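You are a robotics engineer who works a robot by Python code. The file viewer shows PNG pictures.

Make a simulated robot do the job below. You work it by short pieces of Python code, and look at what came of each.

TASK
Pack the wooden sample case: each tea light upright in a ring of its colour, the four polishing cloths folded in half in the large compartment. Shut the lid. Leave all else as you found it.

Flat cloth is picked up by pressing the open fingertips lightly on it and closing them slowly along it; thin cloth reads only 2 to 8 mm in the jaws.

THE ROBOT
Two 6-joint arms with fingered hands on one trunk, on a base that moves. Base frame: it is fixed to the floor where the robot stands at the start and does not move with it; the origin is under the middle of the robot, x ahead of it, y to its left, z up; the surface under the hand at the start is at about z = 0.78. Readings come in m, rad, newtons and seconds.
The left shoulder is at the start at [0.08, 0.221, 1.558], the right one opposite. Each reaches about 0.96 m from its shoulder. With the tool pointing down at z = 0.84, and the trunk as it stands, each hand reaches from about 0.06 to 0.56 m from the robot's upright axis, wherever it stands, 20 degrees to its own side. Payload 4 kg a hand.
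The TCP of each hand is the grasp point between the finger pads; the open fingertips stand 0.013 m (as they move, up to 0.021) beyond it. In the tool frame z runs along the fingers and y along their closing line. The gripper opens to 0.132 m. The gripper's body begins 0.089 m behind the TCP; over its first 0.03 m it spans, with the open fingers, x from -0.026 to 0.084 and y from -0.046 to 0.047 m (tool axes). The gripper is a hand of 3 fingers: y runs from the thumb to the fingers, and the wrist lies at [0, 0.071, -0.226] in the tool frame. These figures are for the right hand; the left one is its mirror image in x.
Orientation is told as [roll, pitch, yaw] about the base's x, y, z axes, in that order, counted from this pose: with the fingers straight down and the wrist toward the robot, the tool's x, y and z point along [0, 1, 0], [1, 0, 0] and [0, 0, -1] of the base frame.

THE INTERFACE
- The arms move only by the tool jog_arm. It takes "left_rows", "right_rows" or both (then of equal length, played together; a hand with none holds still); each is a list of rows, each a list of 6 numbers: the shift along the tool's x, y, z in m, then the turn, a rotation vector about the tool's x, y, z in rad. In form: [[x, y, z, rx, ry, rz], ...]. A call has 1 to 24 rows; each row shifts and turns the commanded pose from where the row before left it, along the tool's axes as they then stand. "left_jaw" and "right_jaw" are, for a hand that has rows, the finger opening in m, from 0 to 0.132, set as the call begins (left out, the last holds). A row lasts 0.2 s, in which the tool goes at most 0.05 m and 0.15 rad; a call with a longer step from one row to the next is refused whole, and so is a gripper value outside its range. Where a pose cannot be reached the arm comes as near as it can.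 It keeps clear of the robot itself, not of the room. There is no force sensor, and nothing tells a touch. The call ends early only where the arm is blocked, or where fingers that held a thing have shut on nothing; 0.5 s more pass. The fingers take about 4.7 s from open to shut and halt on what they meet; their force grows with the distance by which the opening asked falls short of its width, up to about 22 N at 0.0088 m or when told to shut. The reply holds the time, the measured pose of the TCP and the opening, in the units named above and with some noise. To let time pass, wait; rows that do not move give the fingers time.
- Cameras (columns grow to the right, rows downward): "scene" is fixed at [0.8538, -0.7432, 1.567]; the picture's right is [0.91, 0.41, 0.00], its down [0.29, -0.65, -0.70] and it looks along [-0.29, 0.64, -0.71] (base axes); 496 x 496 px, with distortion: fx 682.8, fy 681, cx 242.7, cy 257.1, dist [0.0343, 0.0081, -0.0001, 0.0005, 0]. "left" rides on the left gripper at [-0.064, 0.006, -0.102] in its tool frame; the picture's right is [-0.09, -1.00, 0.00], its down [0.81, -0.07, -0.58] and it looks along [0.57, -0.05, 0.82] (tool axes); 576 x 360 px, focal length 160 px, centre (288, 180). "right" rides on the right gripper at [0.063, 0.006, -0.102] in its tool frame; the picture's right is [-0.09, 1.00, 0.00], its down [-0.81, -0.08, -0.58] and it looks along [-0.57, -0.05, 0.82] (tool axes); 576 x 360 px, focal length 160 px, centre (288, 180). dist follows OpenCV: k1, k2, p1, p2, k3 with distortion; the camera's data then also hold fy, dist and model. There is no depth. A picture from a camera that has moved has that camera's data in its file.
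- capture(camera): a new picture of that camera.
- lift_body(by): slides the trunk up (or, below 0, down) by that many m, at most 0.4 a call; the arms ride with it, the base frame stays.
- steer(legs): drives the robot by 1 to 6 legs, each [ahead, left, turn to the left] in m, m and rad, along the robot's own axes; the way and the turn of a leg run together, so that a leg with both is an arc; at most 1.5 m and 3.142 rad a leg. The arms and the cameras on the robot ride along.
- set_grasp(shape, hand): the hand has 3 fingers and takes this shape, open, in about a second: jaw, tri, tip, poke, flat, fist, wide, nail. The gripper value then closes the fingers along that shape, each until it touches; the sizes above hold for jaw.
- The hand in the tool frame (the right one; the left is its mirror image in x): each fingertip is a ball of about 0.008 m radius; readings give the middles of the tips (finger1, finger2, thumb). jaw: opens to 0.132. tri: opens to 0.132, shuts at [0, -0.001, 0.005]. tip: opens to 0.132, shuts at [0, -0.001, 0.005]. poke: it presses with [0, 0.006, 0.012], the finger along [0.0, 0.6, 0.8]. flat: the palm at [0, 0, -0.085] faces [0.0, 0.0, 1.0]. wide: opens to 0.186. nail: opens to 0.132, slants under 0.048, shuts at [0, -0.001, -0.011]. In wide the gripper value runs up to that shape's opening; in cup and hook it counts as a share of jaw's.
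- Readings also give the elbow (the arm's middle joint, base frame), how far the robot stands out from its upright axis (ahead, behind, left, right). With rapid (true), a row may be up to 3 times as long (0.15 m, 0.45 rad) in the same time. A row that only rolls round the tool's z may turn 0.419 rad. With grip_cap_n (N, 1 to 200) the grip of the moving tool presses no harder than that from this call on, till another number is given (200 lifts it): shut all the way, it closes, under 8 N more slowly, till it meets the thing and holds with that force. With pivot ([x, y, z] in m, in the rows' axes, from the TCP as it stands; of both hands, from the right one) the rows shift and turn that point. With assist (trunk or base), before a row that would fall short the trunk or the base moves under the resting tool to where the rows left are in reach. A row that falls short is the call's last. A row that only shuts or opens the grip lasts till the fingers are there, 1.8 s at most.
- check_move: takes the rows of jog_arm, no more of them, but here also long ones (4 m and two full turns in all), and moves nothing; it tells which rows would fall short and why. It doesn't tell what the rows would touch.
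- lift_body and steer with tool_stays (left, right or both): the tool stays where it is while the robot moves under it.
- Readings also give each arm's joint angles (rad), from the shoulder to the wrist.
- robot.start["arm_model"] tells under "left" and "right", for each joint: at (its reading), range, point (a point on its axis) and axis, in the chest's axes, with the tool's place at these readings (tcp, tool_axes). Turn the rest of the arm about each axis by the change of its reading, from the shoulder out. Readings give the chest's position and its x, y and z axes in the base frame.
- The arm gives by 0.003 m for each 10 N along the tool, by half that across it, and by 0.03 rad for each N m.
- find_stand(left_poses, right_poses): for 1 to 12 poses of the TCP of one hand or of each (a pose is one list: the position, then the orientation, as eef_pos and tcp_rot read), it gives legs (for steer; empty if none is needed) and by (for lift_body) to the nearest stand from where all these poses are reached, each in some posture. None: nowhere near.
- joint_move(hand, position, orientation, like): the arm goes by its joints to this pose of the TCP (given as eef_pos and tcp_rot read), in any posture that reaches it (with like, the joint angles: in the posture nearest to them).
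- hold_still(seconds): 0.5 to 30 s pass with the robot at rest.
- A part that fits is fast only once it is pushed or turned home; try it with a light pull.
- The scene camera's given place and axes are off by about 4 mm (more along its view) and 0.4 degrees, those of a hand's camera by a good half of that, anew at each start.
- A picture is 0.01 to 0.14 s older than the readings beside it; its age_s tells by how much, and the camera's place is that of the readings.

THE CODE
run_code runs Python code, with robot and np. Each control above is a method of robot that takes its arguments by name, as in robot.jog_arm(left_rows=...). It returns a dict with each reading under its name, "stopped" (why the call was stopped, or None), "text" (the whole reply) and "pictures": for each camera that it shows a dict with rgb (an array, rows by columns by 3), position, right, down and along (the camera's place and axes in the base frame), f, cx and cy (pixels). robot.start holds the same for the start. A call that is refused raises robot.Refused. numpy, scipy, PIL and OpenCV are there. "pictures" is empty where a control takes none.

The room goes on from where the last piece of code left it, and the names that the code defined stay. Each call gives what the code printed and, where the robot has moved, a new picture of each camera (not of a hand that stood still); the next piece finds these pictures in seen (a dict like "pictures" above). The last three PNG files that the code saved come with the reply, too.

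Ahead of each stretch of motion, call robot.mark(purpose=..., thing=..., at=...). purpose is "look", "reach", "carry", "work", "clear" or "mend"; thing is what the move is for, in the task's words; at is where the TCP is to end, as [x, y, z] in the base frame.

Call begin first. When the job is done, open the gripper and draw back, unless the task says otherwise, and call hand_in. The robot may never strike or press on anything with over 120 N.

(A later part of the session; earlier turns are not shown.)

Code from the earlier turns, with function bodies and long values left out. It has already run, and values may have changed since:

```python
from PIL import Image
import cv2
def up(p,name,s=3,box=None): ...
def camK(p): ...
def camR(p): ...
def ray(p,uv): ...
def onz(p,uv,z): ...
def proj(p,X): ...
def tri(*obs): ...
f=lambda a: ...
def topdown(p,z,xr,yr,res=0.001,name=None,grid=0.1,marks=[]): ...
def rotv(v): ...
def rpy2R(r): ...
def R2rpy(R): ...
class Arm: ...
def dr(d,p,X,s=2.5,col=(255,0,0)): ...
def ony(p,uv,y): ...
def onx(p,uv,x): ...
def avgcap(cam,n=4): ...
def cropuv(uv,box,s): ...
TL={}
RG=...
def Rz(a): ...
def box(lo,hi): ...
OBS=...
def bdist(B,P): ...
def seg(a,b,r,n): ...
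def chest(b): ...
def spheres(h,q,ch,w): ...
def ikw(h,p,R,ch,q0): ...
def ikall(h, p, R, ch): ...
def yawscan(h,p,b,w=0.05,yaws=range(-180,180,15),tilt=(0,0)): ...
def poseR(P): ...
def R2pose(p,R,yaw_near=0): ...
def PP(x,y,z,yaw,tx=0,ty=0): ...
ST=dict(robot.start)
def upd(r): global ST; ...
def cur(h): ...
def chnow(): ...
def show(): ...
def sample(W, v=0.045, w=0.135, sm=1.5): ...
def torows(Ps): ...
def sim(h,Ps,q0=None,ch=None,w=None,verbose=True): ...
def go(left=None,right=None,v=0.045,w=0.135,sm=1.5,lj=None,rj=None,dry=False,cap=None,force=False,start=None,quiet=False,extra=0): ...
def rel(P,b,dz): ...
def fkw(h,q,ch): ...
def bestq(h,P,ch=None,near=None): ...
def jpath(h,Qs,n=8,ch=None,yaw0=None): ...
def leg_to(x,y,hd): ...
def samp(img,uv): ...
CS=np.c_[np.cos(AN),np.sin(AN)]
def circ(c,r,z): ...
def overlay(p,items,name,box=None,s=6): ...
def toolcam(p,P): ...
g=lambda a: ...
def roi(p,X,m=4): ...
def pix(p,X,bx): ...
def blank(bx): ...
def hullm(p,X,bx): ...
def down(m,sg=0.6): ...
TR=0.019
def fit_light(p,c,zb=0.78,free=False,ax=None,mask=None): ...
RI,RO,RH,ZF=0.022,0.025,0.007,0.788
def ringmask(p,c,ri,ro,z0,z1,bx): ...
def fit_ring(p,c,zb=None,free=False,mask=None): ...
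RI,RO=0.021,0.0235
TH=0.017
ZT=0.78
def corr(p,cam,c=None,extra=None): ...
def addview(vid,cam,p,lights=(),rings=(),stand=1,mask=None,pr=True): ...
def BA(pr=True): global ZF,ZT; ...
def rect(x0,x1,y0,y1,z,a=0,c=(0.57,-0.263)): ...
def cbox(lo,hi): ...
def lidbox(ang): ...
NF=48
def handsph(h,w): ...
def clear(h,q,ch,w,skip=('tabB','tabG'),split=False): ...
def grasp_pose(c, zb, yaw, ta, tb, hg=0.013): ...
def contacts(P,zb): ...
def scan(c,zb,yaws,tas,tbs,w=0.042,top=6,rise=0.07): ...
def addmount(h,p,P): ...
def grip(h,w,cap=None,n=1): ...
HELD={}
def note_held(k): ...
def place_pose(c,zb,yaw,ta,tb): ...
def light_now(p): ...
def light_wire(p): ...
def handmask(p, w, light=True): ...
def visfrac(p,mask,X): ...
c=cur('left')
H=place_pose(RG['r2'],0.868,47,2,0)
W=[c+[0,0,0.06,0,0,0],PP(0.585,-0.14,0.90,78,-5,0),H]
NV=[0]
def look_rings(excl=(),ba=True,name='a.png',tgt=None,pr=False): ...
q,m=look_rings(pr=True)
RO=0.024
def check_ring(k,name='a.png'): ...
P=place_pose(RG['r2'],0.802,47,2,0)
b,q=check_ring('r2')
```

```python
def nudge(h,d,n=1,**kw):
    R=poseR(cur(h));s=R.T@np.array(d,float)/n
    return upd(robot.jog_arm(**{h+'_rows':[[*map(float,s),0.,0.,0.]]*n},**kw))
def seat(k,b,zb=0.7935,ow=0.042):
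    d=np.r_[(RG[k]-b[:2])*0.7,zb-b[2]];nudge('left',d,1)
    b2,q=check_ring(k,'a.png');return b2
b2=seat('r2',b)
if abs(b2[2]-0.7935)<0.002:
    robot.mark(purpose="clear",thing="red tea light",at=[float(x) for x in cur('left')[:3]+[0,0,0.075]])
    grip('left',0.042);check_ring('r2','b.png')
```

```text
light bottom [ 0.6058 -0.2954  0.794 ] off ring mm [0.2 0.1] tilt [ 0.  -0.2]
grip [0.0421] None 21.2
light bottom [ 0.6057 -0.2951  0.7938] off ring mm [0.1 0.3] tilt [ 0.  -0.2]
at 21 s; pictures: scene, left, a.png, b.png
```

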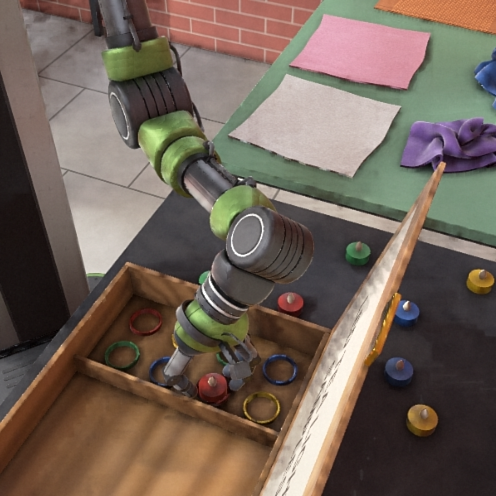

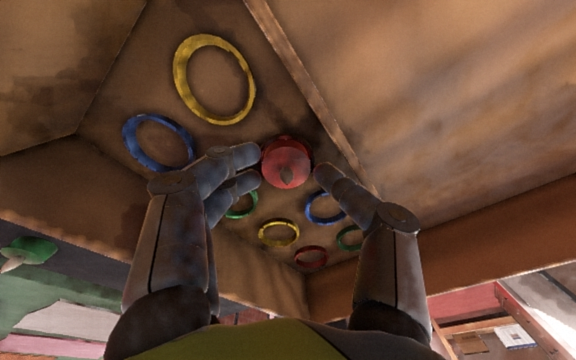

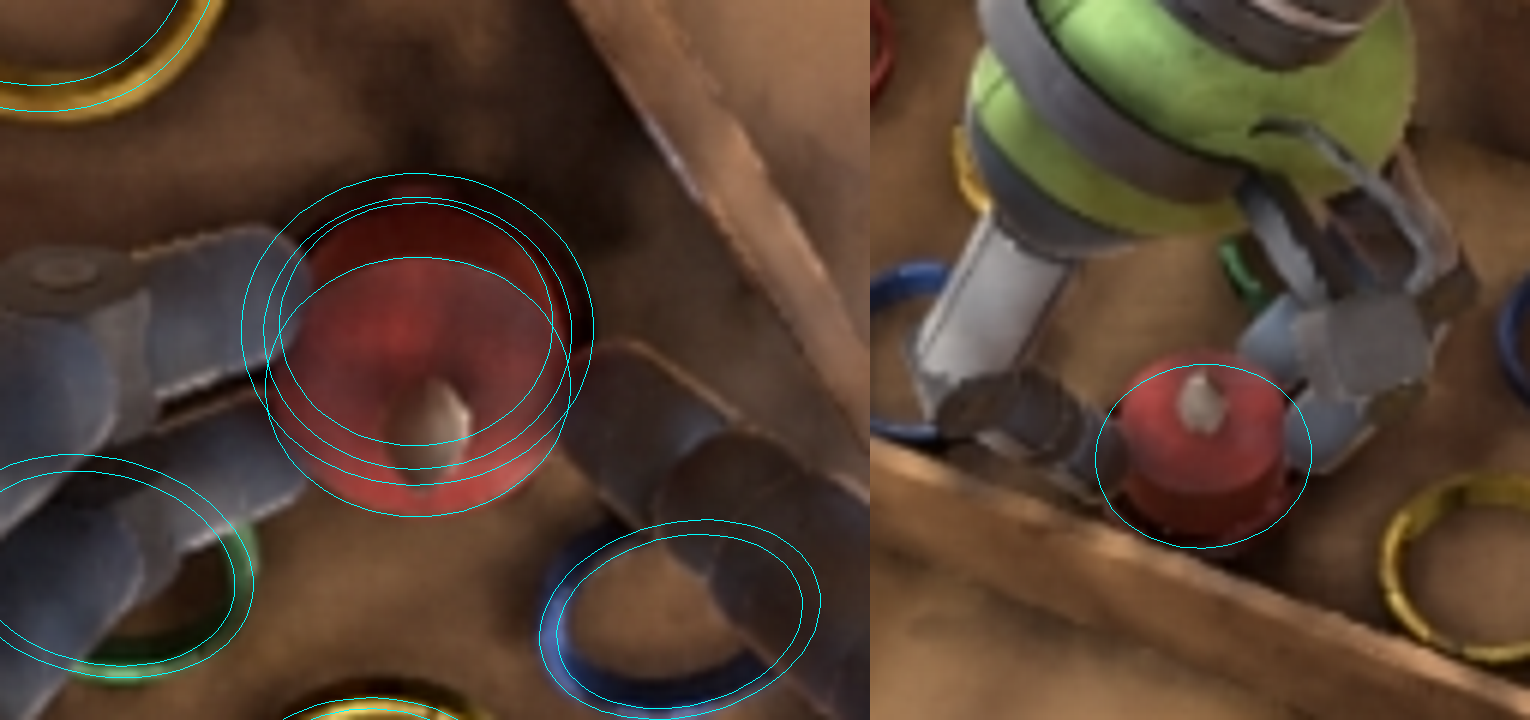

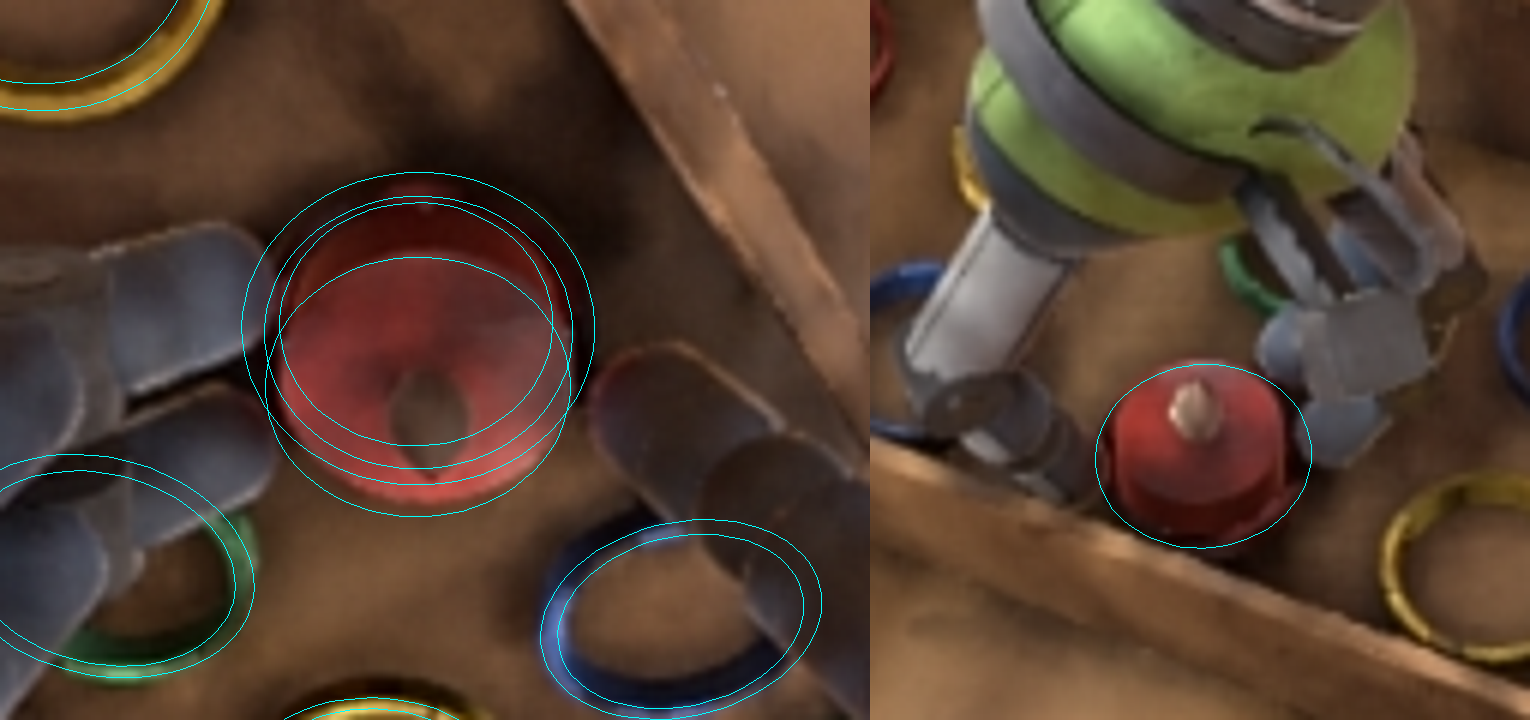

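```python
NAME={'R':'red','G':'green','B':'blue','Y':'yellow'};DONE={'r2':'R2'}
def lightobs(skip=None):
    for k in list(OBS):
        if k.startswith('tl_'): del OBS[k]
    for k,v in TL.items():
        if k==skip: continue
        r=[j for j in DONE if DONE[j]==k];c=RG[r[0]] if r else v;z=ZF if r else ZT
        OBS['tl_'+k]=box((c[0]-0.016,c[1]-0.016,z),(c[0]+0.016,c[1]+0.016,z+0.017))
        OBS['tl_f'+k]=box((c[0]-0.004,c[1]-0.004,z),(c[0]+0.004,c[1]+0.004,z+0.036))
def pick(k,yaw,ta,tb,via,dry=False,ow=0.049,hg=0.013,**kw):
    lightobs(k);held=[n for n in OBS if n=='tl_'+HELD.get('k','')]
    for n in held: del OBS[n]
    G=grasp_pose(TL[k],ZT,yaw,ta,tb,hg);A=G+[0,0,0.05,0,0,0]
    W=list(via)+[A,G];v=[0.045]*(len(W)-1)+[0.028]
    if dry: return go(W,v=v,lj=ow,dry=True,**kw)
    robot.mark(purpose="reach",thing=NAME[k[0]]+" tea light",at=[float(x) for x in G[:3]])
    go(W,v=v,lj=ow,**kw)
    p=robot.capture(camera='left')['pictures']['left'];q=corr(p,'left');fl=fit_light(q,TL[k],ZT)
    P=cur('left');e=np.r_[fl[:2]-TL[k],0]+(G-P)[:3];print('light seen off',((fl[:2]-TL[k])*1000).round(1),'hand off',(e*1000).round(1))
    if ST['stopped'] is None and np.linalg.norm(e[:2])<0.0028 and abs(e[2])<0.002:
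        grip('left',0.025,8);note_held(k)
        q=corr(robot.capture(camera='left')['pictures']['left'],'left');overlay(q,light_wire(q),'a.png',(215,105,360,225),6)
    else: print('NOT GRIPPED')
c=cur('left');up_=c+[0,0,0.078,0,0,0]
via=[up_,PP(0.66,-0.12,0.89,72,-3,0)]
pick('G2',92,3,0,via,dry=True);
```

```text
sim left: rows 13 err 0.0001 margin (0.092, 5, 5) dq 0.11 arm (0.0382, 'lid', 53, 6) fingers (0.0029, 'div', 35, 0) qend [ 0.8   0.17  0.    1.58  0.76 -1.75  1.64]
at 21 s; pictures: none, as the robot has not moved
```

```python
pick('G2',92,3,0,via,ow=0.047);show()
```

```text
sim left: rows 13 err 0.0001 margin (0.092, 5, 5) dq 0.11 arm (0.0382, 'lid', 53, 6) fingers (0.0034, 'div', 35, 0) qend [ 0.8   0.17  0.    1.58  0.76 -1.75  1.64]
  off left [-0.1  0.5 -1.1  0.1  6.8  5.9]
light seen off [-0.3  0.3] hand off [-0.2 -0.2  1.1]
grip [0.0309] None 25.7
held G2 bottom in tool [ 0.235   2.0399 16.9557] moved [-0.8319  0.6701]
t 25.7 stopped None base [0.056, -0.0533, -0.69] chest [0.0576, -0.0528, 1.3606]
  left [0.7022 0.0339 0.7977] [92.   0.2  3.3] w 0.0309 q [ 0.81  0.17  0.    1.58  0.77 -1.76  1.64]
  right [ 0.2407 -0.5174  0.9592] [110.3   0.2   0.2] w 0.1318 q [-0.06 -0.05  0.    2.36 -0.36 -1.68 -2.72]
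at 26 s; pictures: scene, left, a.png
```

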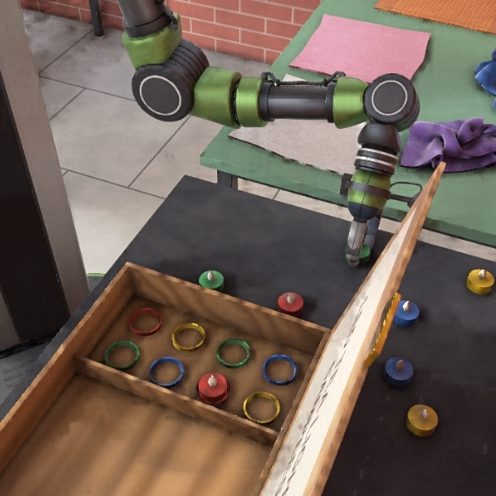

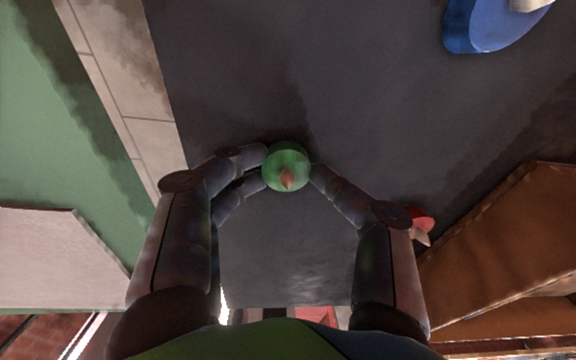

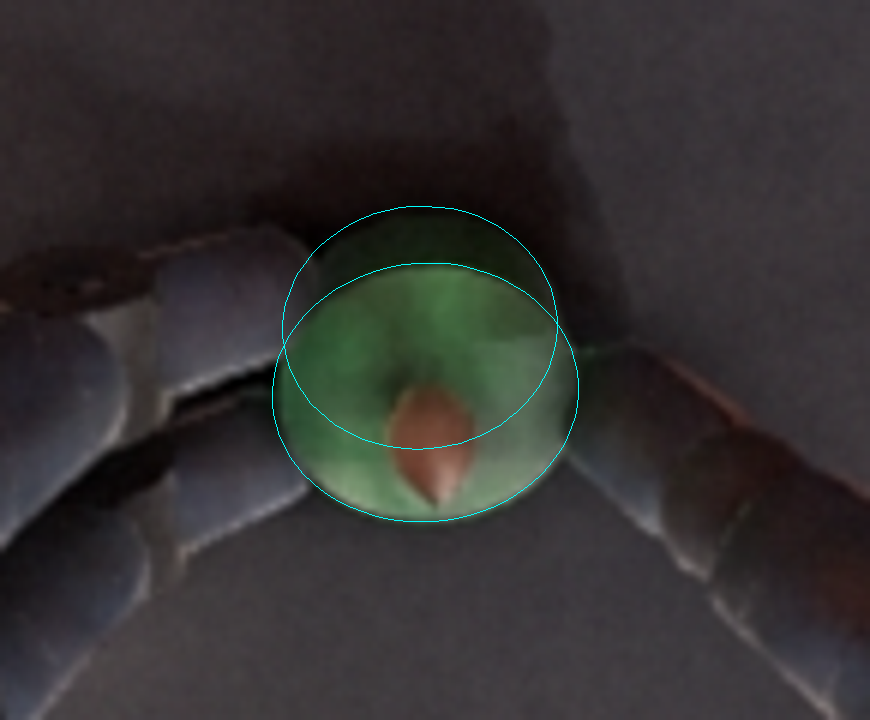

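```python
def carry(rk,yaw,ta,tb,via,dry=False,zh=0.868,shift=(0,0),**kw):
    lightobs(HELD['k']);c=np.array(RG[rk])+shift
    F=place_pose(c,0.7935,yaw,ta,tb);q,mg=bestq('left',F);print(' final',round(mg,2),clear('left',q,chnow(),0.042,split=True))
    W=list(via)+[place_pose(c,zh,yaw,ta,tb),place_pose(c,0.802,yaw,ta,tb)];v=[0.045]*(len(W)-1)+[0.026]
    Ps=go(W,v=v,dry=True,**kw)['left']
    B=np.array([P[:3]+poseR(P)@HELD['tool'] for P in Ps]);B=np.vstack([np.linspace(a,b,6) for a,b in zip(B[:-1],B[1:])])
    dm=min((bdist(O,B+np.r_[0.019*d,0]).min(),n) for n,O in OBS.items() if n not in('tabB','tabG') for d in CS[::9]);print(' light clearance',dm)
    if dry: return
    if dm[0]<0.005: raise RuntimeError('light path')
    robot.mark(purpose="carry",thing=NAME[HELD['k'][0]]+" tea light",at=[float(x) for x in F[:3]])
    go(W,v=v,quiet=True,**kw);b,q=check_ring(rk);return b
c=cur('left')
b=carry('g2',48,3,0,[c+[-0.01,-0.01,0.06,0,0,0],PP(0.60,-0.12,0.895,72,-3,0)])
```

```text
final 0.34 ((0.0496, 'cF', 48), (0.0038, 'cF', 42))
 sim left: rows 15 err 0.0001 margin (0.092, 5, 6) dq 0.11 arm (0.0573, 'cF', 48, 15) fingers (0.0091, 'cF', 41, 15) qend [-0.17  0.06  0.    1.77  0.75 -1.68  1.85]
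 light clearance (np.float64(0.020717892393585), 'div')
light bottom [ 0.4648 -0.2973  0.7991] off ring mm [ 0.2 -0.3] tilt [-0.5 -0.2]
at 29 s; pictures: scene, left, a.png
```

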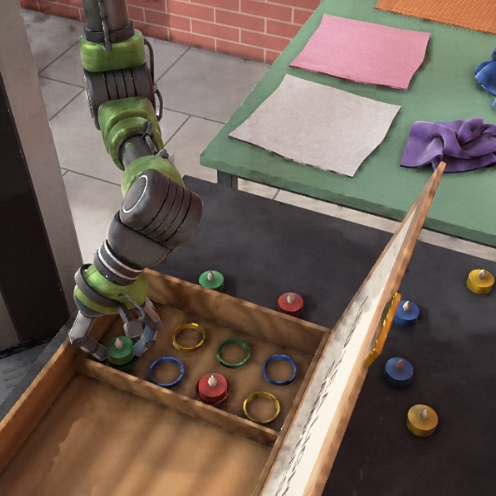

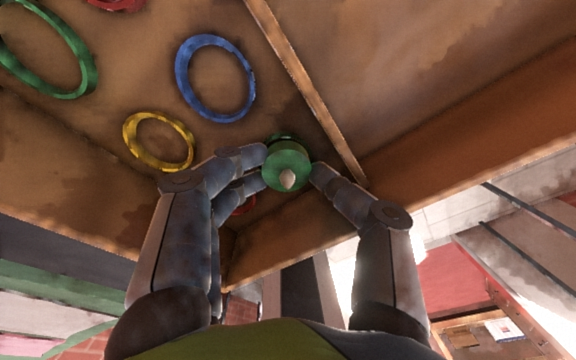

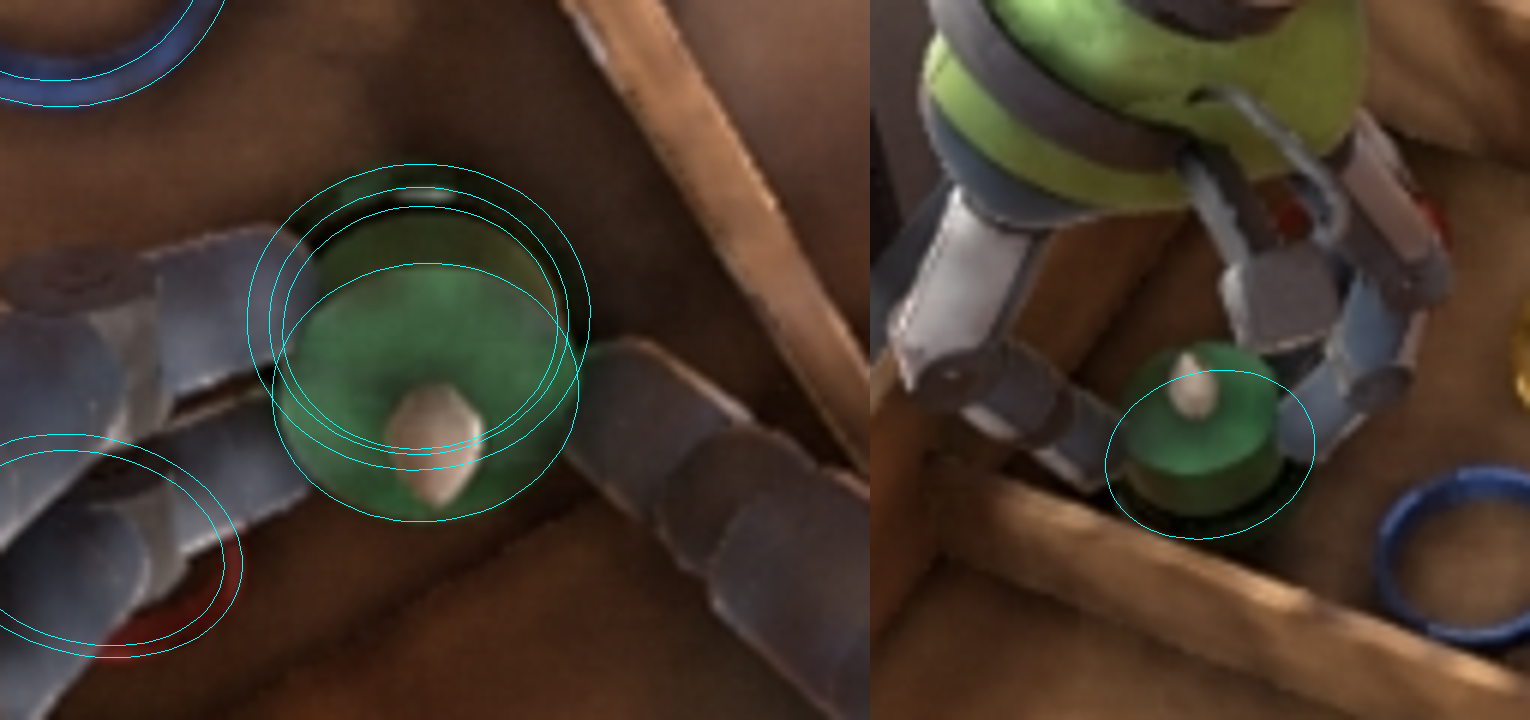

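```python
def finish(rk,b,zb=0.7935,ow=0.042,shift=(0,0)):
    nudge('left',np.r_[(RG[rk]+shift-b[:2])*0.7,zb-b[2]]);b2,q=check_ring(rk,'a.png')
    if abs(b2[2]-zb)<0.0022 and np.linalg.norm(b2[:2]-RG[rk])<0.002:
        robot.mark(purpose="clear",thing=NAME[HELD['k'][0]]+" tea light",at=[float(x) for x in cur('left')[:3]+[0,0,0.075]])
        grip('left',ow);check_ring(rk,'b.png');DONE[rk]=HELD['k']
    else: print('NOT RELEASED')
finish('g2',b)
lightobs('B2');print('B2');scan(TL['B2'],ZT,range(40,140,10),(0,3,6),(-10,-5,0,5,10),w=0.049,top=8)
lightobs('Y2');del OBS['tl_B2'],OBS['tl_fB2'];print('Y2');scan(TL['Y2'],ZT,range(40,140,10),(0,3,6),(-15,-10,-5,0,5,10,15),w=0.049,top=12)
```

```text
light bottom [ 0.4648 -0.2967  0.7955] off ring mm [0.2 0.3] tilt [-0.6 -0.1]
grip [0.0434] None 31.0
light bottom [ 0.465  -0.2968  0.7942] off ring mm [0.4 0.2] tilt [-0.6 -0.1]
B2
   (np.float64(0.0065), 50, 0, 0, (0.0376, 'lid'), (0.0231, 'lid'), 0.15, array([13., 13., 14.]))
   (np.float64(0.0065), 60, 0, 0, (0.0428, 'tl_Y2'), (0.0244, 'lid'), 0.22, array([13., 13., 14.]))
   (np.float64(0.0065), 70, 0, 0, (0.037, 'tl_Y2'), (0.0245, 'lid'), 0.3, array([13., 13., 14.]))
   (np.float64(0.0065), 80, 0, 0, (0.0308, 'tl_Y2'), (0.0245, 'lid'), 0.39, array([13., 13., 14.]))
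   (np.float64(0.0065), 90, 0, 0, (0.0248, 'tl_Y2'), (0.0246, 'lid'), 0.47, array([13., 13., 14.]))
   (np.float64(0.0065), 100, 0, 0, (0.0189, 'tl_Y2'), (0.0236, 'lid'), 0.56, array([13., 13., 14.]))
   (np.float64(0.0065), 110, 0, 0, (0.014, 'tl_Y2'), (0.0208, 'lid'), 0.64, array([13., 13., 14.]))
   (np.float64(0.0065), 120, 0, 0, (0.0111, 'tl_Y2'), (0.0179, 'lid'), 0.61, array([13., 13., 14.]))
Y2
   (np.float64(0.0052), 100, 3, 0, (0.0865, 'lid'), (0.0156, 'lid'), 0.33, array([11., 11., 15.]))
   (np.float64(0.0046), 90, 3, 5, (0.084, 'lid'), (0.0167, 'lid'), 0.45, array([10., 12., 15.]))
   (np.float64(0.0043), 70, 0, 10, (0.0771, 'lid'), (0.0144, 'lid'), 0.3, array([11., 15., 14.]))
   (np.float64(0.0041), 80, 3, 10, (0.0817, 'lid'), (0.0191, 'lid'), 0.53, array([ 9., 14., 15.]))
   (np.float64(0.0041), 130, 0, -10, (0.0836, 'lid'), (0.0142, 'lid'), 0.33, array([15., 11., 14.]))
   (np.float64(0.0041), 130, 3, -10, (0.0822, 'lid'), (0.0207, 'lid'), 0.47, array([14.,  9., 15.]))
   (np.float64(0.0039), 60, 0, 15, (0.067, 'lid'), (0.0245, 'lid'), 0.41, array([10., 16., 14.]))
   (np.float64(0.0038), 100, 6, 0, (0.0862, 'lid'), (0.0262, 'lid'), 0.41, array([10., 10., 16.]))
   (np.float64(0.0036), 60, 3, 15, (0.069, 'lid'), (0.0336, 'lid'), 0.25, array([ 8., 15., 15.]))
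   (np.float64(0.0036), 70, 3, 15, (0.0709, 'lid'), (0.0248, 'lid'), 0.57, array([ 8., 15., 15.]))
   (np.float64(0.0034), 110, 6, 0, (0.0801, 'lid'), (0.0146, 'lid'), 0.61, array([10., 10., 16.]))
   (np.float64(0.0034), 120, 3, -5, (0.0842, 'lid'), (0.0138, 'lid'), 0.51, array([12., 10., 15.]))
at 31 s; pictures: scene, left, a.png, b.png
```

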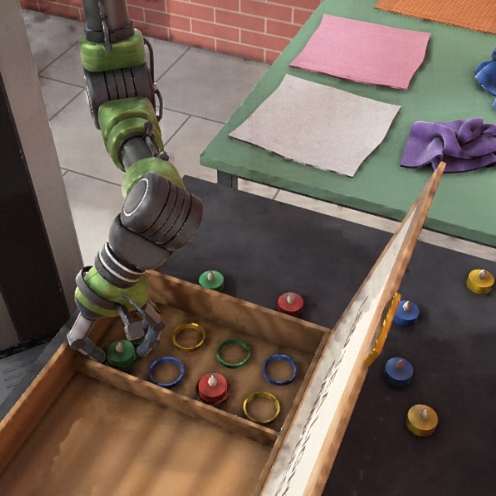

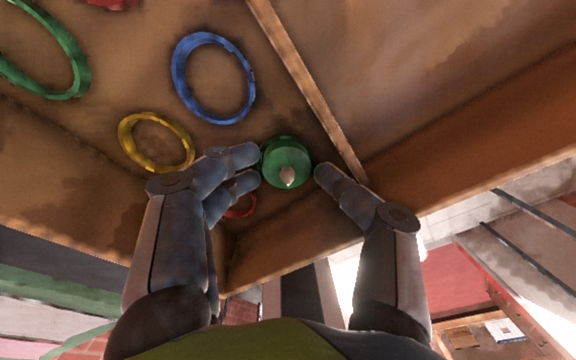

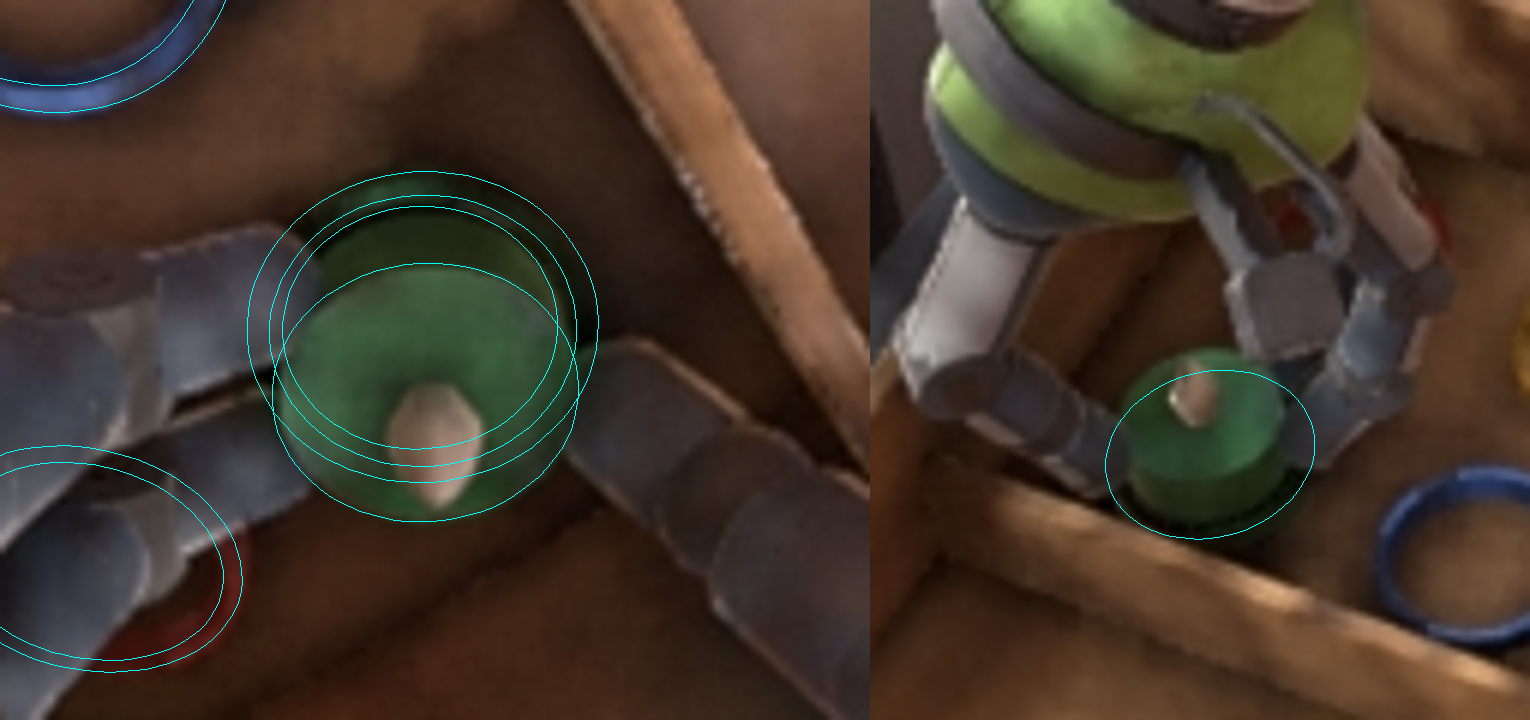

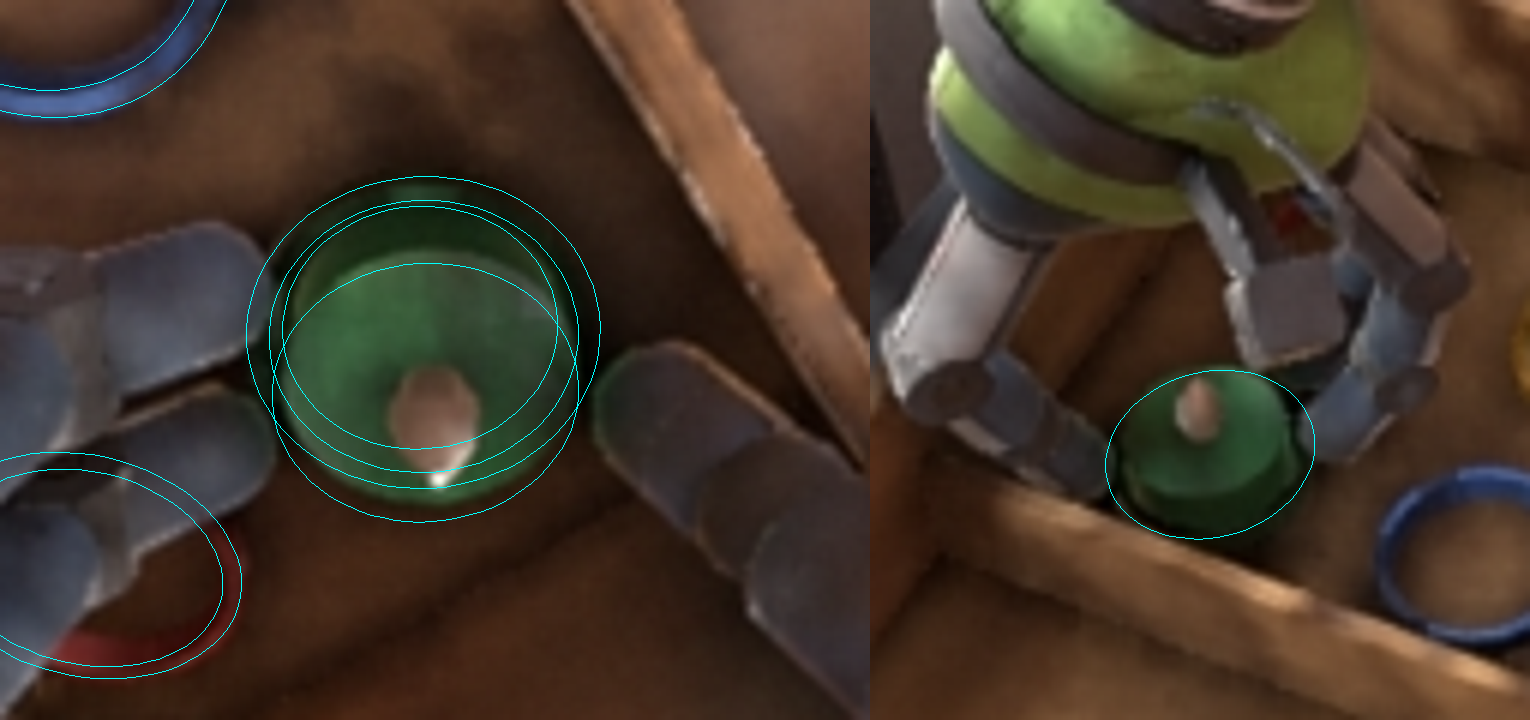

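```python
c=cur('left')
via=[c+[0,0,0.08,0,0,0],PP(0.60,-0.13,0.89,65,-3,0),PP(0.77,-0.085,0.87,75,0,2)]
Ps=pick('B2',72,2.5,0,via,dry=True,ow=0.046)
s=sim('left',Ps['left'],w=0.046,verbose=False)
if s['arm']>0.018 and s['err']<0.001: pick('B2',72,2.5,0,via,ow=0.046);show()
```

```text
sim left: rows 16 err 0.0001 margin (0.049, 5, 7) dq 0.21 arm (0.0101, 'lid', 48, 13) fingers (0.0035, 'cF', 42, 0) qend [ 0.44  0.72  0.    0.73  0.74 -1.52  1.44]
at 31 s; pictures: none, as the robot has not moved
```

```python
def pick(k,yaw,ta,tb,via,dry=False,ow=0.049,hg=0.013,ap=(0,0,0.05),**kw):
    lightobs(k);held=[n for n in OBS if n=='tl_'+HELD.get('k','')]
    for n in held: del OBS[n]
    G=grasp_pose(TL[k],ZT,yaw,ta,tb,hg);A=G+[*ap,0,0,0]
    W=list(via)+[A,G+[0,0,0.018,0,0,0],G];v=[0.045]*(len(W)-2)+[0.028,0.02]
    if dry:
        Ps=go(W,v=v,lj=ow,dry=True,**kw);H=handsph('left',ow)[:NF];c=TL[k];dm=9
        for a,b in zip(Ps['left'][:-1],Ps['left'][1:]):
            for P in np.linspace(a,b,5):
                X=H[:,:3]@poseR(P).T+P[:3];rr=np.linalg.norm(X[:,:2]-c,axis=1)
                for r0,z1 in((TR,TH),(0.005,0.036)):
                    dm=min(dm,(np.hypot(np.maximum(rr-r0,0),np.maximum(X[:,2]-ZT-z1,0))-H[:,3]).min())
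        print(' fingers to target light',round(dm,4));Ps['dm']=dm;return Ps
    robot.mark(purpose="reach",thing=NAME[k[0]]+" tea light",at=[float(x) for x in G[:3]])
    go(W,v=v,lj=ow,**kw)
    p=robot.capture(camera='left')['pictures']['left'];q=corr(p,'left');fl=fit_light(q,TL[k],ZT)
    P=cur('left');e=np.r_[fl[:2]-TL[k],0]+(G-P)[:3];print('light seen off',((fl[:2]-TL[k])*1000).round(1),'hand off',(e*1000).round(1))
    if ST['stopped'] is None and np.linalg.norm(e[:2])<0.003 and abs(e[2])<0.0022:
        grip('left',0.025,8);note_held(k)
        q=corr(robot.capture(camera='left')['pictures']['left'],'left');overlay(q,light_wire(q),'a.png',(215,105,360,225),6)
    else: print('NOT GRIPPED')
def trypick(k,yaw,ta,tb,via,amin=0.016,**kw):
    Ps=pick(k,yaw,ta,tb,via,dry=True,**kw);s=sim('left',Ps['left'],w=kw.get('ow',0.049),verbose=False)
    if s['arm']>amin and s['err']<0.001 and Ps['dm']>0.003 and s['fing']>-0.002: pick(k,yaw,ta,tb,via,**kw);show()
    else: print('not run')
via=[c+[0,0,0.08,0,0,0],PP(0.60,-0.13,0.89,68,-4,0),PP(0.775,-0.085,0.862,75,1,2)]
trypick('B2',72,2.5,0,via,ow=0.047,ap=(0.008,0.004,0.04))
```

```text
sim left: rows 17 err 0.0002 margin (0.084, 5, 8) dq 0.21 arm (0.0207, 'lid', 48, 14) fingers (0.0033, 'cF', 42, 0) qend [ 0.44  0.71  0.    0.73  0.74 -1.52  1.44]
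 fingers to target light 0.0055
 sim left: rows 17 err 0.0002 margin (0.084, 5, 8) dq 0.21 arm (0.0207, 'lid', 48, 14) fingers (0.0033, 'cF', 42, 0) qend [ 0.44  0.71  0.    0.73  0.74 -1.52  1.44]
  off left [-0.   0.5  0.2  7.4 -0.8 -1.5]
light seen off [-0.5 -0.4] hand off [-0.5 -0.9 -0.2]
grip [0.0317] None 36.7
held B2 bottom in tool [ 0.6164  2.4461 18.0572] moved [-0.3037  1.4463]
t 36.7 stopped None base [0.056, -0.0533, -0.69] chest [0.0582, -0.0532, 1.3606]
  left [ 0.8222 -0.1629  0.7988] [72.4  0.7  2.3] w 0.0317 q [ 0.44  0.7   0.    0.76  0.74 -1.52  1.46]
  right [ 0.2409 -0.5174  0.9591] [110.3   0.2   0.2] w 0.1318 q [-0.06 -0.05  0.    2.36 -0.36 -1.68 -2.72]
at 37 s; pictures: scene, left, a.png
```

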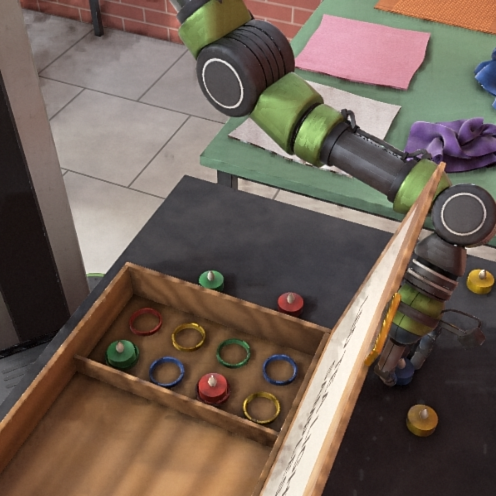

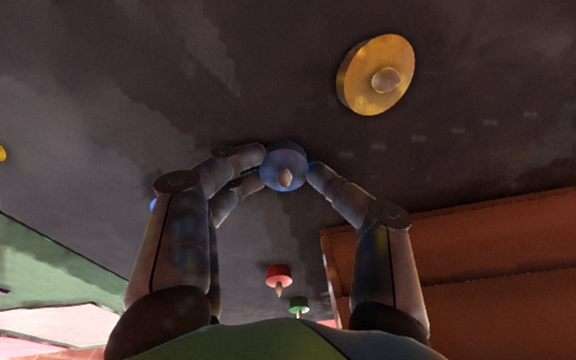

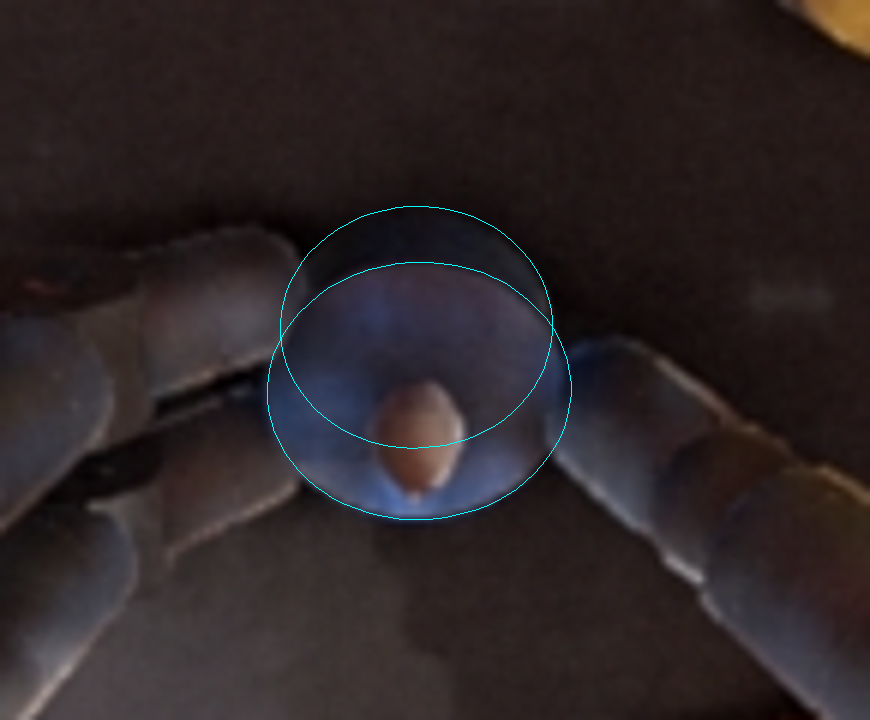

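```python
q=corr(avgcap('left',2),'left');fy=fit_light(q,TL['Y2'],ZT);print('Y2',fy,TL['Y2']);TL['Y2']=(fy[:2]+TL['Y2'])/2
c=cur('left')
via=[c+[0.006,0.012,0.04,0,0,0],PP(0.79,-0.085,0.866,75,1,2),PP(0.61,-0.13,0.895,68,-4,0)]
b=carry('b2',47,2.5,0,via,dry=True)
```

```text
Y2 [ 0.8685 -0.2241 10.9798] [ 0.8696 -0.224 ]
 final 0.28 ((0.0744, 'div', 48), (0.0042, 'div', 35))
 sim left: rows 16 err 0.0001 margin (0.072, 5, 8) dq 0.20 arm (0.0244, 'lid', 48, 2) fingers (0.0117, 'div', 34, 16) qend [-0.05  0.19  0.    1.62  0.76 -1.75  1.73]
 light clearance (np.float64(0.020808363794702363), 'div')
at 37 s; pictures: none, as the robot has not moved
```

```python
b=carry('b2',47,2.5,0,via)
```

```text
final 0.28 ((0.0744, 'div', 48), (0.0042, 'div', 35))
 sim left: rows 16 err 0.0001 margin (0.072, 5, 8) dq 0.20 arm (0.0244, 'lid', 48, 2) fingers (0.0117, 'div', 34, 16) qend [-0.05  0.19  0.    1.62  0.76 -1.75  1.73]
 light clearance (np.float64(0.020808363794702363), 'div')
light bottom [ 0.5336 -0.2951  0.8027] off ring mm [-0.8  1.3] tilt [-0. -0.]
at 40 s; pictures: scene, left, a.png
```

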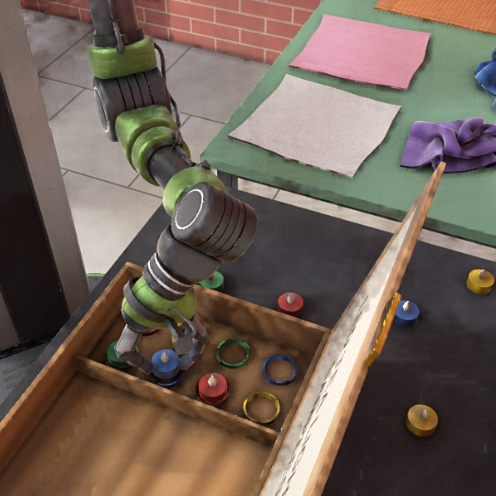

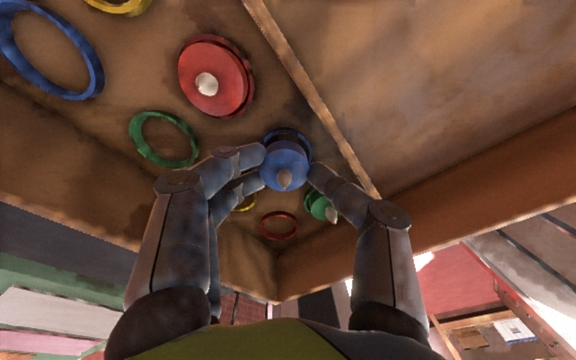

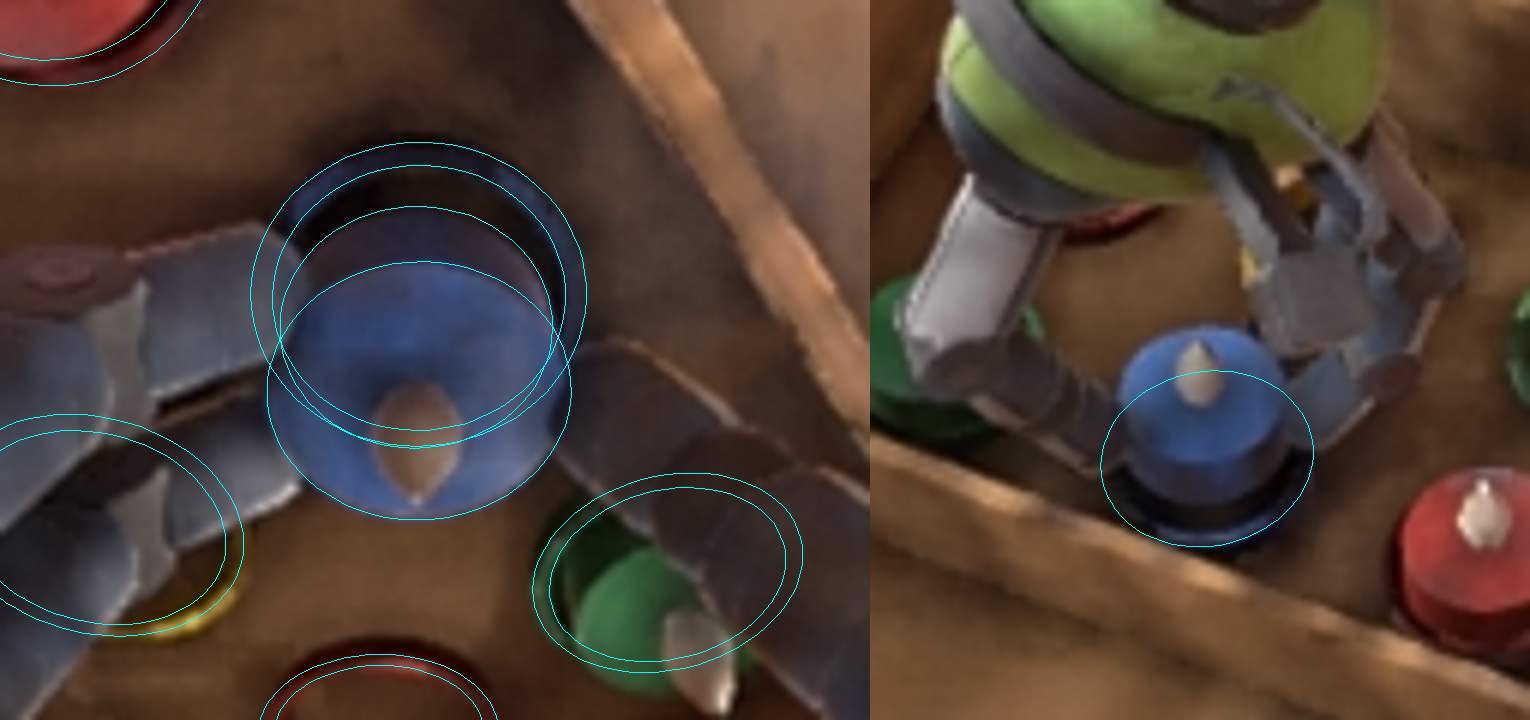

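```python
finish('b2',b,zb=0.794)
c=cur('left')
via=[c+[0,0,0.08,0,0,0],PP(0.62,-0.13,0.89,66,-5,0),PP(0.79,-0.085,0.862,70,-4,4),PP(0.865,-0.15,0.848,63,-10,6)]
Ps=pick('Y2',62,0.5,13,via,dry=True,ow=0.047,ap=(0.003,0.004,0.04))
s=sim('left',Ps['left'],verbose=False)
for q in s['Q'][8:]:print(q.round(2),clear('left',q,chnow(),0.047,split=True))
```

```text
light bottom [ 0.5342 -0.2958  0.7943] off ring mm [-0.2  0.6] tilt [ 0.  -0.1]
grip [0.0421] None 42.3
light bottom [ 0.5343 -0.2958  0.7939] off ring mm [-0.1  0.6] tilt [-0. -0.]
 sim left: rows 17 err 0.0002 margin (0.072, 5, 6) dq 0.19 arm (0.0225, 'lid', 63, 17) fingers (0.0036, 'div', 35, 0) qend [ 0.37  0.91  0.    0.35  0.77 -1.28  1.08]
 fingers to target light 0.0055
[ 0.43  0.2   0.    1.8   0.74 -1.92  1.7 ] ((0.0393, 'lid', 53), (0.0357, 'cL', 32))
[ 0.49  0.29  0.    1.64  0.76 -1.89  1.63] ((0.041, 'lid', 53), (0.0422, 'cL', 32))
[ 0.54  0.39  0.    1.47  0.76 -1.86  1.56] ((0.0448, 'lid', 48), (0.0291, 'lid', 45))
[ 0.55  0.49  0.    1.29  0.76 -1.8   1.48] ((0.0426, 'lid', 48), (0.0282, 'tl_fB1', 0))
[ 0.51  0.59  0.    1.11  0.75 -1.71  1.38] ((0.0329, 'lid', 48), (0.0406, 'tl_fB1', 0))
[ 0.47  0.69  0.    0.91  0.74 -1.61  1.29] ((0.0352, 'lid', 54), (0.0533, 'lid', 47))
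[ 0.41  0.76  0.    0.76  0.74 -1.5   1.25] ((0.0325, 'lid', 54), (0.0609, 'lid', 47))
[ 0.37  0.82  0.    0.61  0.75 -1.4   1.2 ] ((0.0255, 'lid', 62), (0.0645, 'lid', 47))
[ 0.37  0.87  0.    0.44  0.76 -1.32  1.13] ((0.0226, 'lid', 63), (0.0685, 'lid', 47))
[ 0.37  0.91  0.    0.35  0.77 -1.28  1.08] ((0.0225, 'lid', 63), (0.0701, 'lid', 47))
at 42 s; pictures: scene, left, a.png, b.png
```

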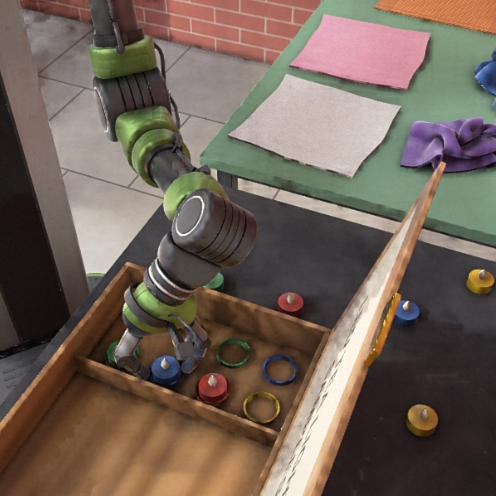

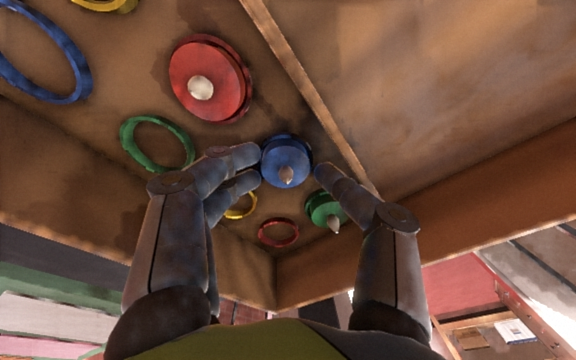

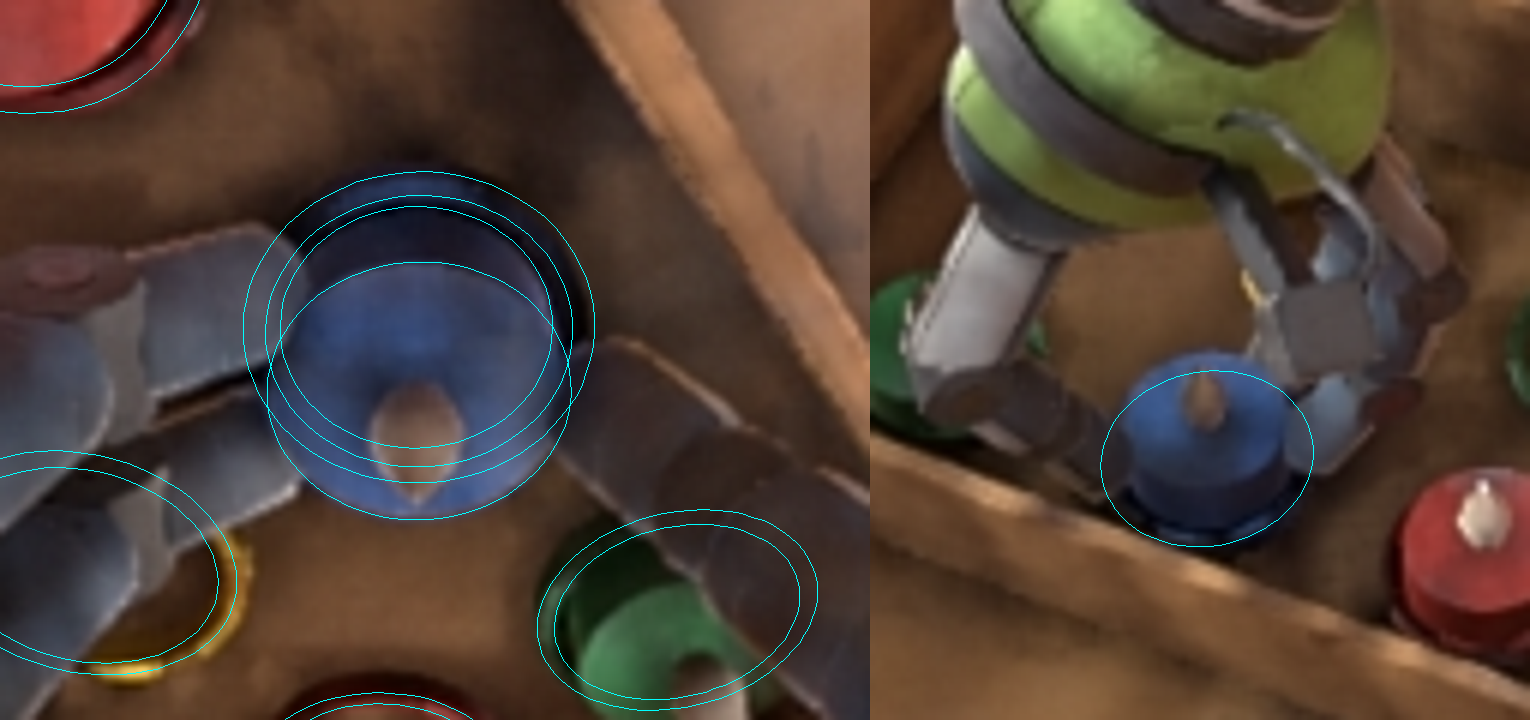

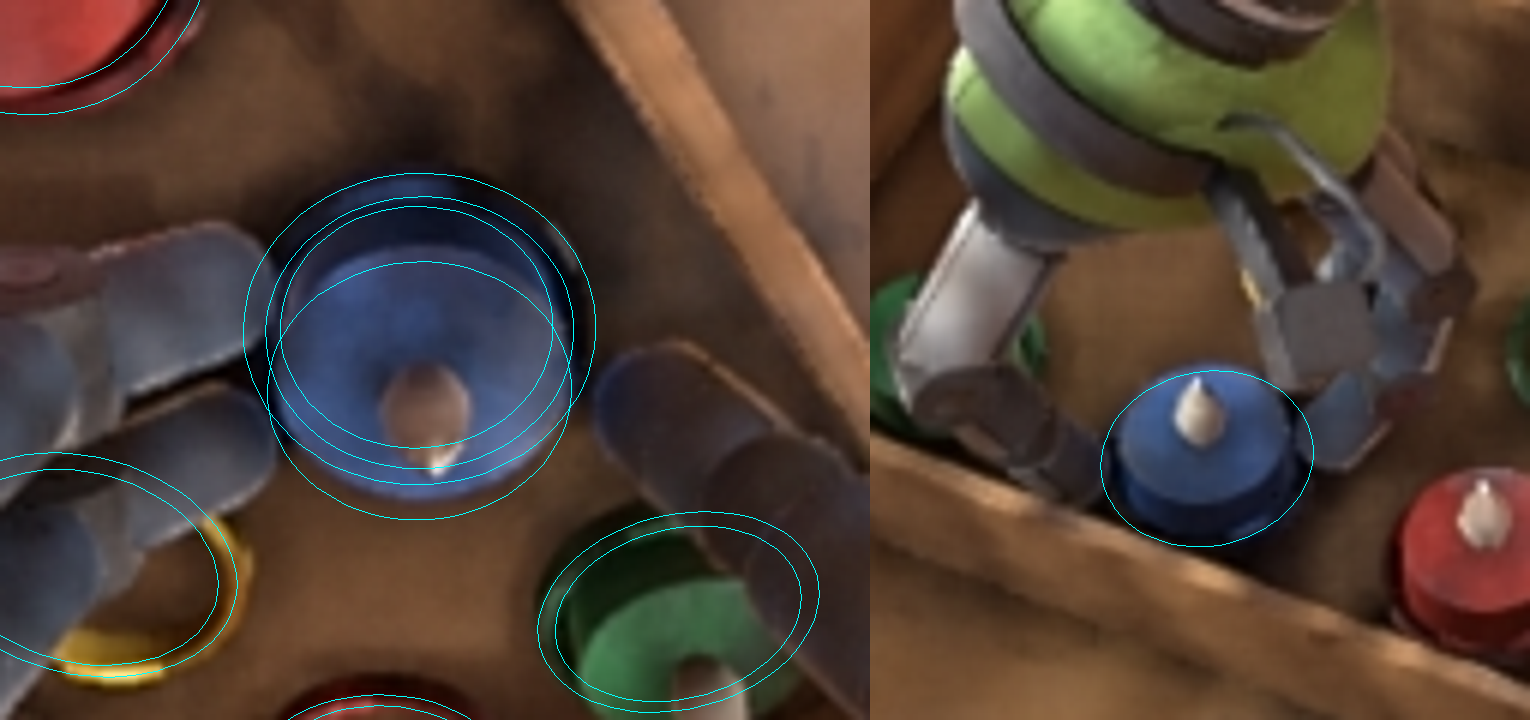

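```python
trypick('Y2',63,1,13,via,ow=0.047,ap=(0.003,0.004,0.04))
```

```text
sim left: rows 17 err 0.0001 margin (0.072, 5, 6) dq 0.19 arm (0.0239, 'lid', 63, 17) fingers (0.0036, 'div', 35, 0) qend [ 0.37  0.9   0.    0.37  0.78 -1.28  1.1 ]
 fingers to target light 0.0055
 sim left: rows 17 err 0.0001 margin (0.072, 5, 6) dq 0.19 arm (0.0239, 'lid', 63, 17) fingers (0.0036, 'div', 35, 0) qend [ 0.37  0.9   0.    0.37  0.78 -1.28  1.1 ]
  off left [ 0.   1.  -0.   1.6  4.1 -0.6]
light seen off [-0.5  0. ] hand off [-0.5 -1.   0. ]
grip [0.0341] None 47.2
held Y2 bottom in tool [ 2.9768  2.0338 16.9703] moved [0.2346 2.3866]
t 47.2 stopped None base [0.056, -0.0533, -0.69] chest [0.0581, -0.0533, 1.3607]
  left [ 0.8678 -0.2228  0.7979] [ 63.  -10.9   6.8] w 0.0341 q [ 0.37  0.87  0.    0.43  0.78 -1.3   1.12]
  right [ 0.2408 -0.5175  0.9592] [110.3   0.2   0.2] w 0.1318 q [-0.06 -0.05  0.    2.36 -0.36 -1.68 -2.72]
at 47 s; pictures: scene, left, a.png
```

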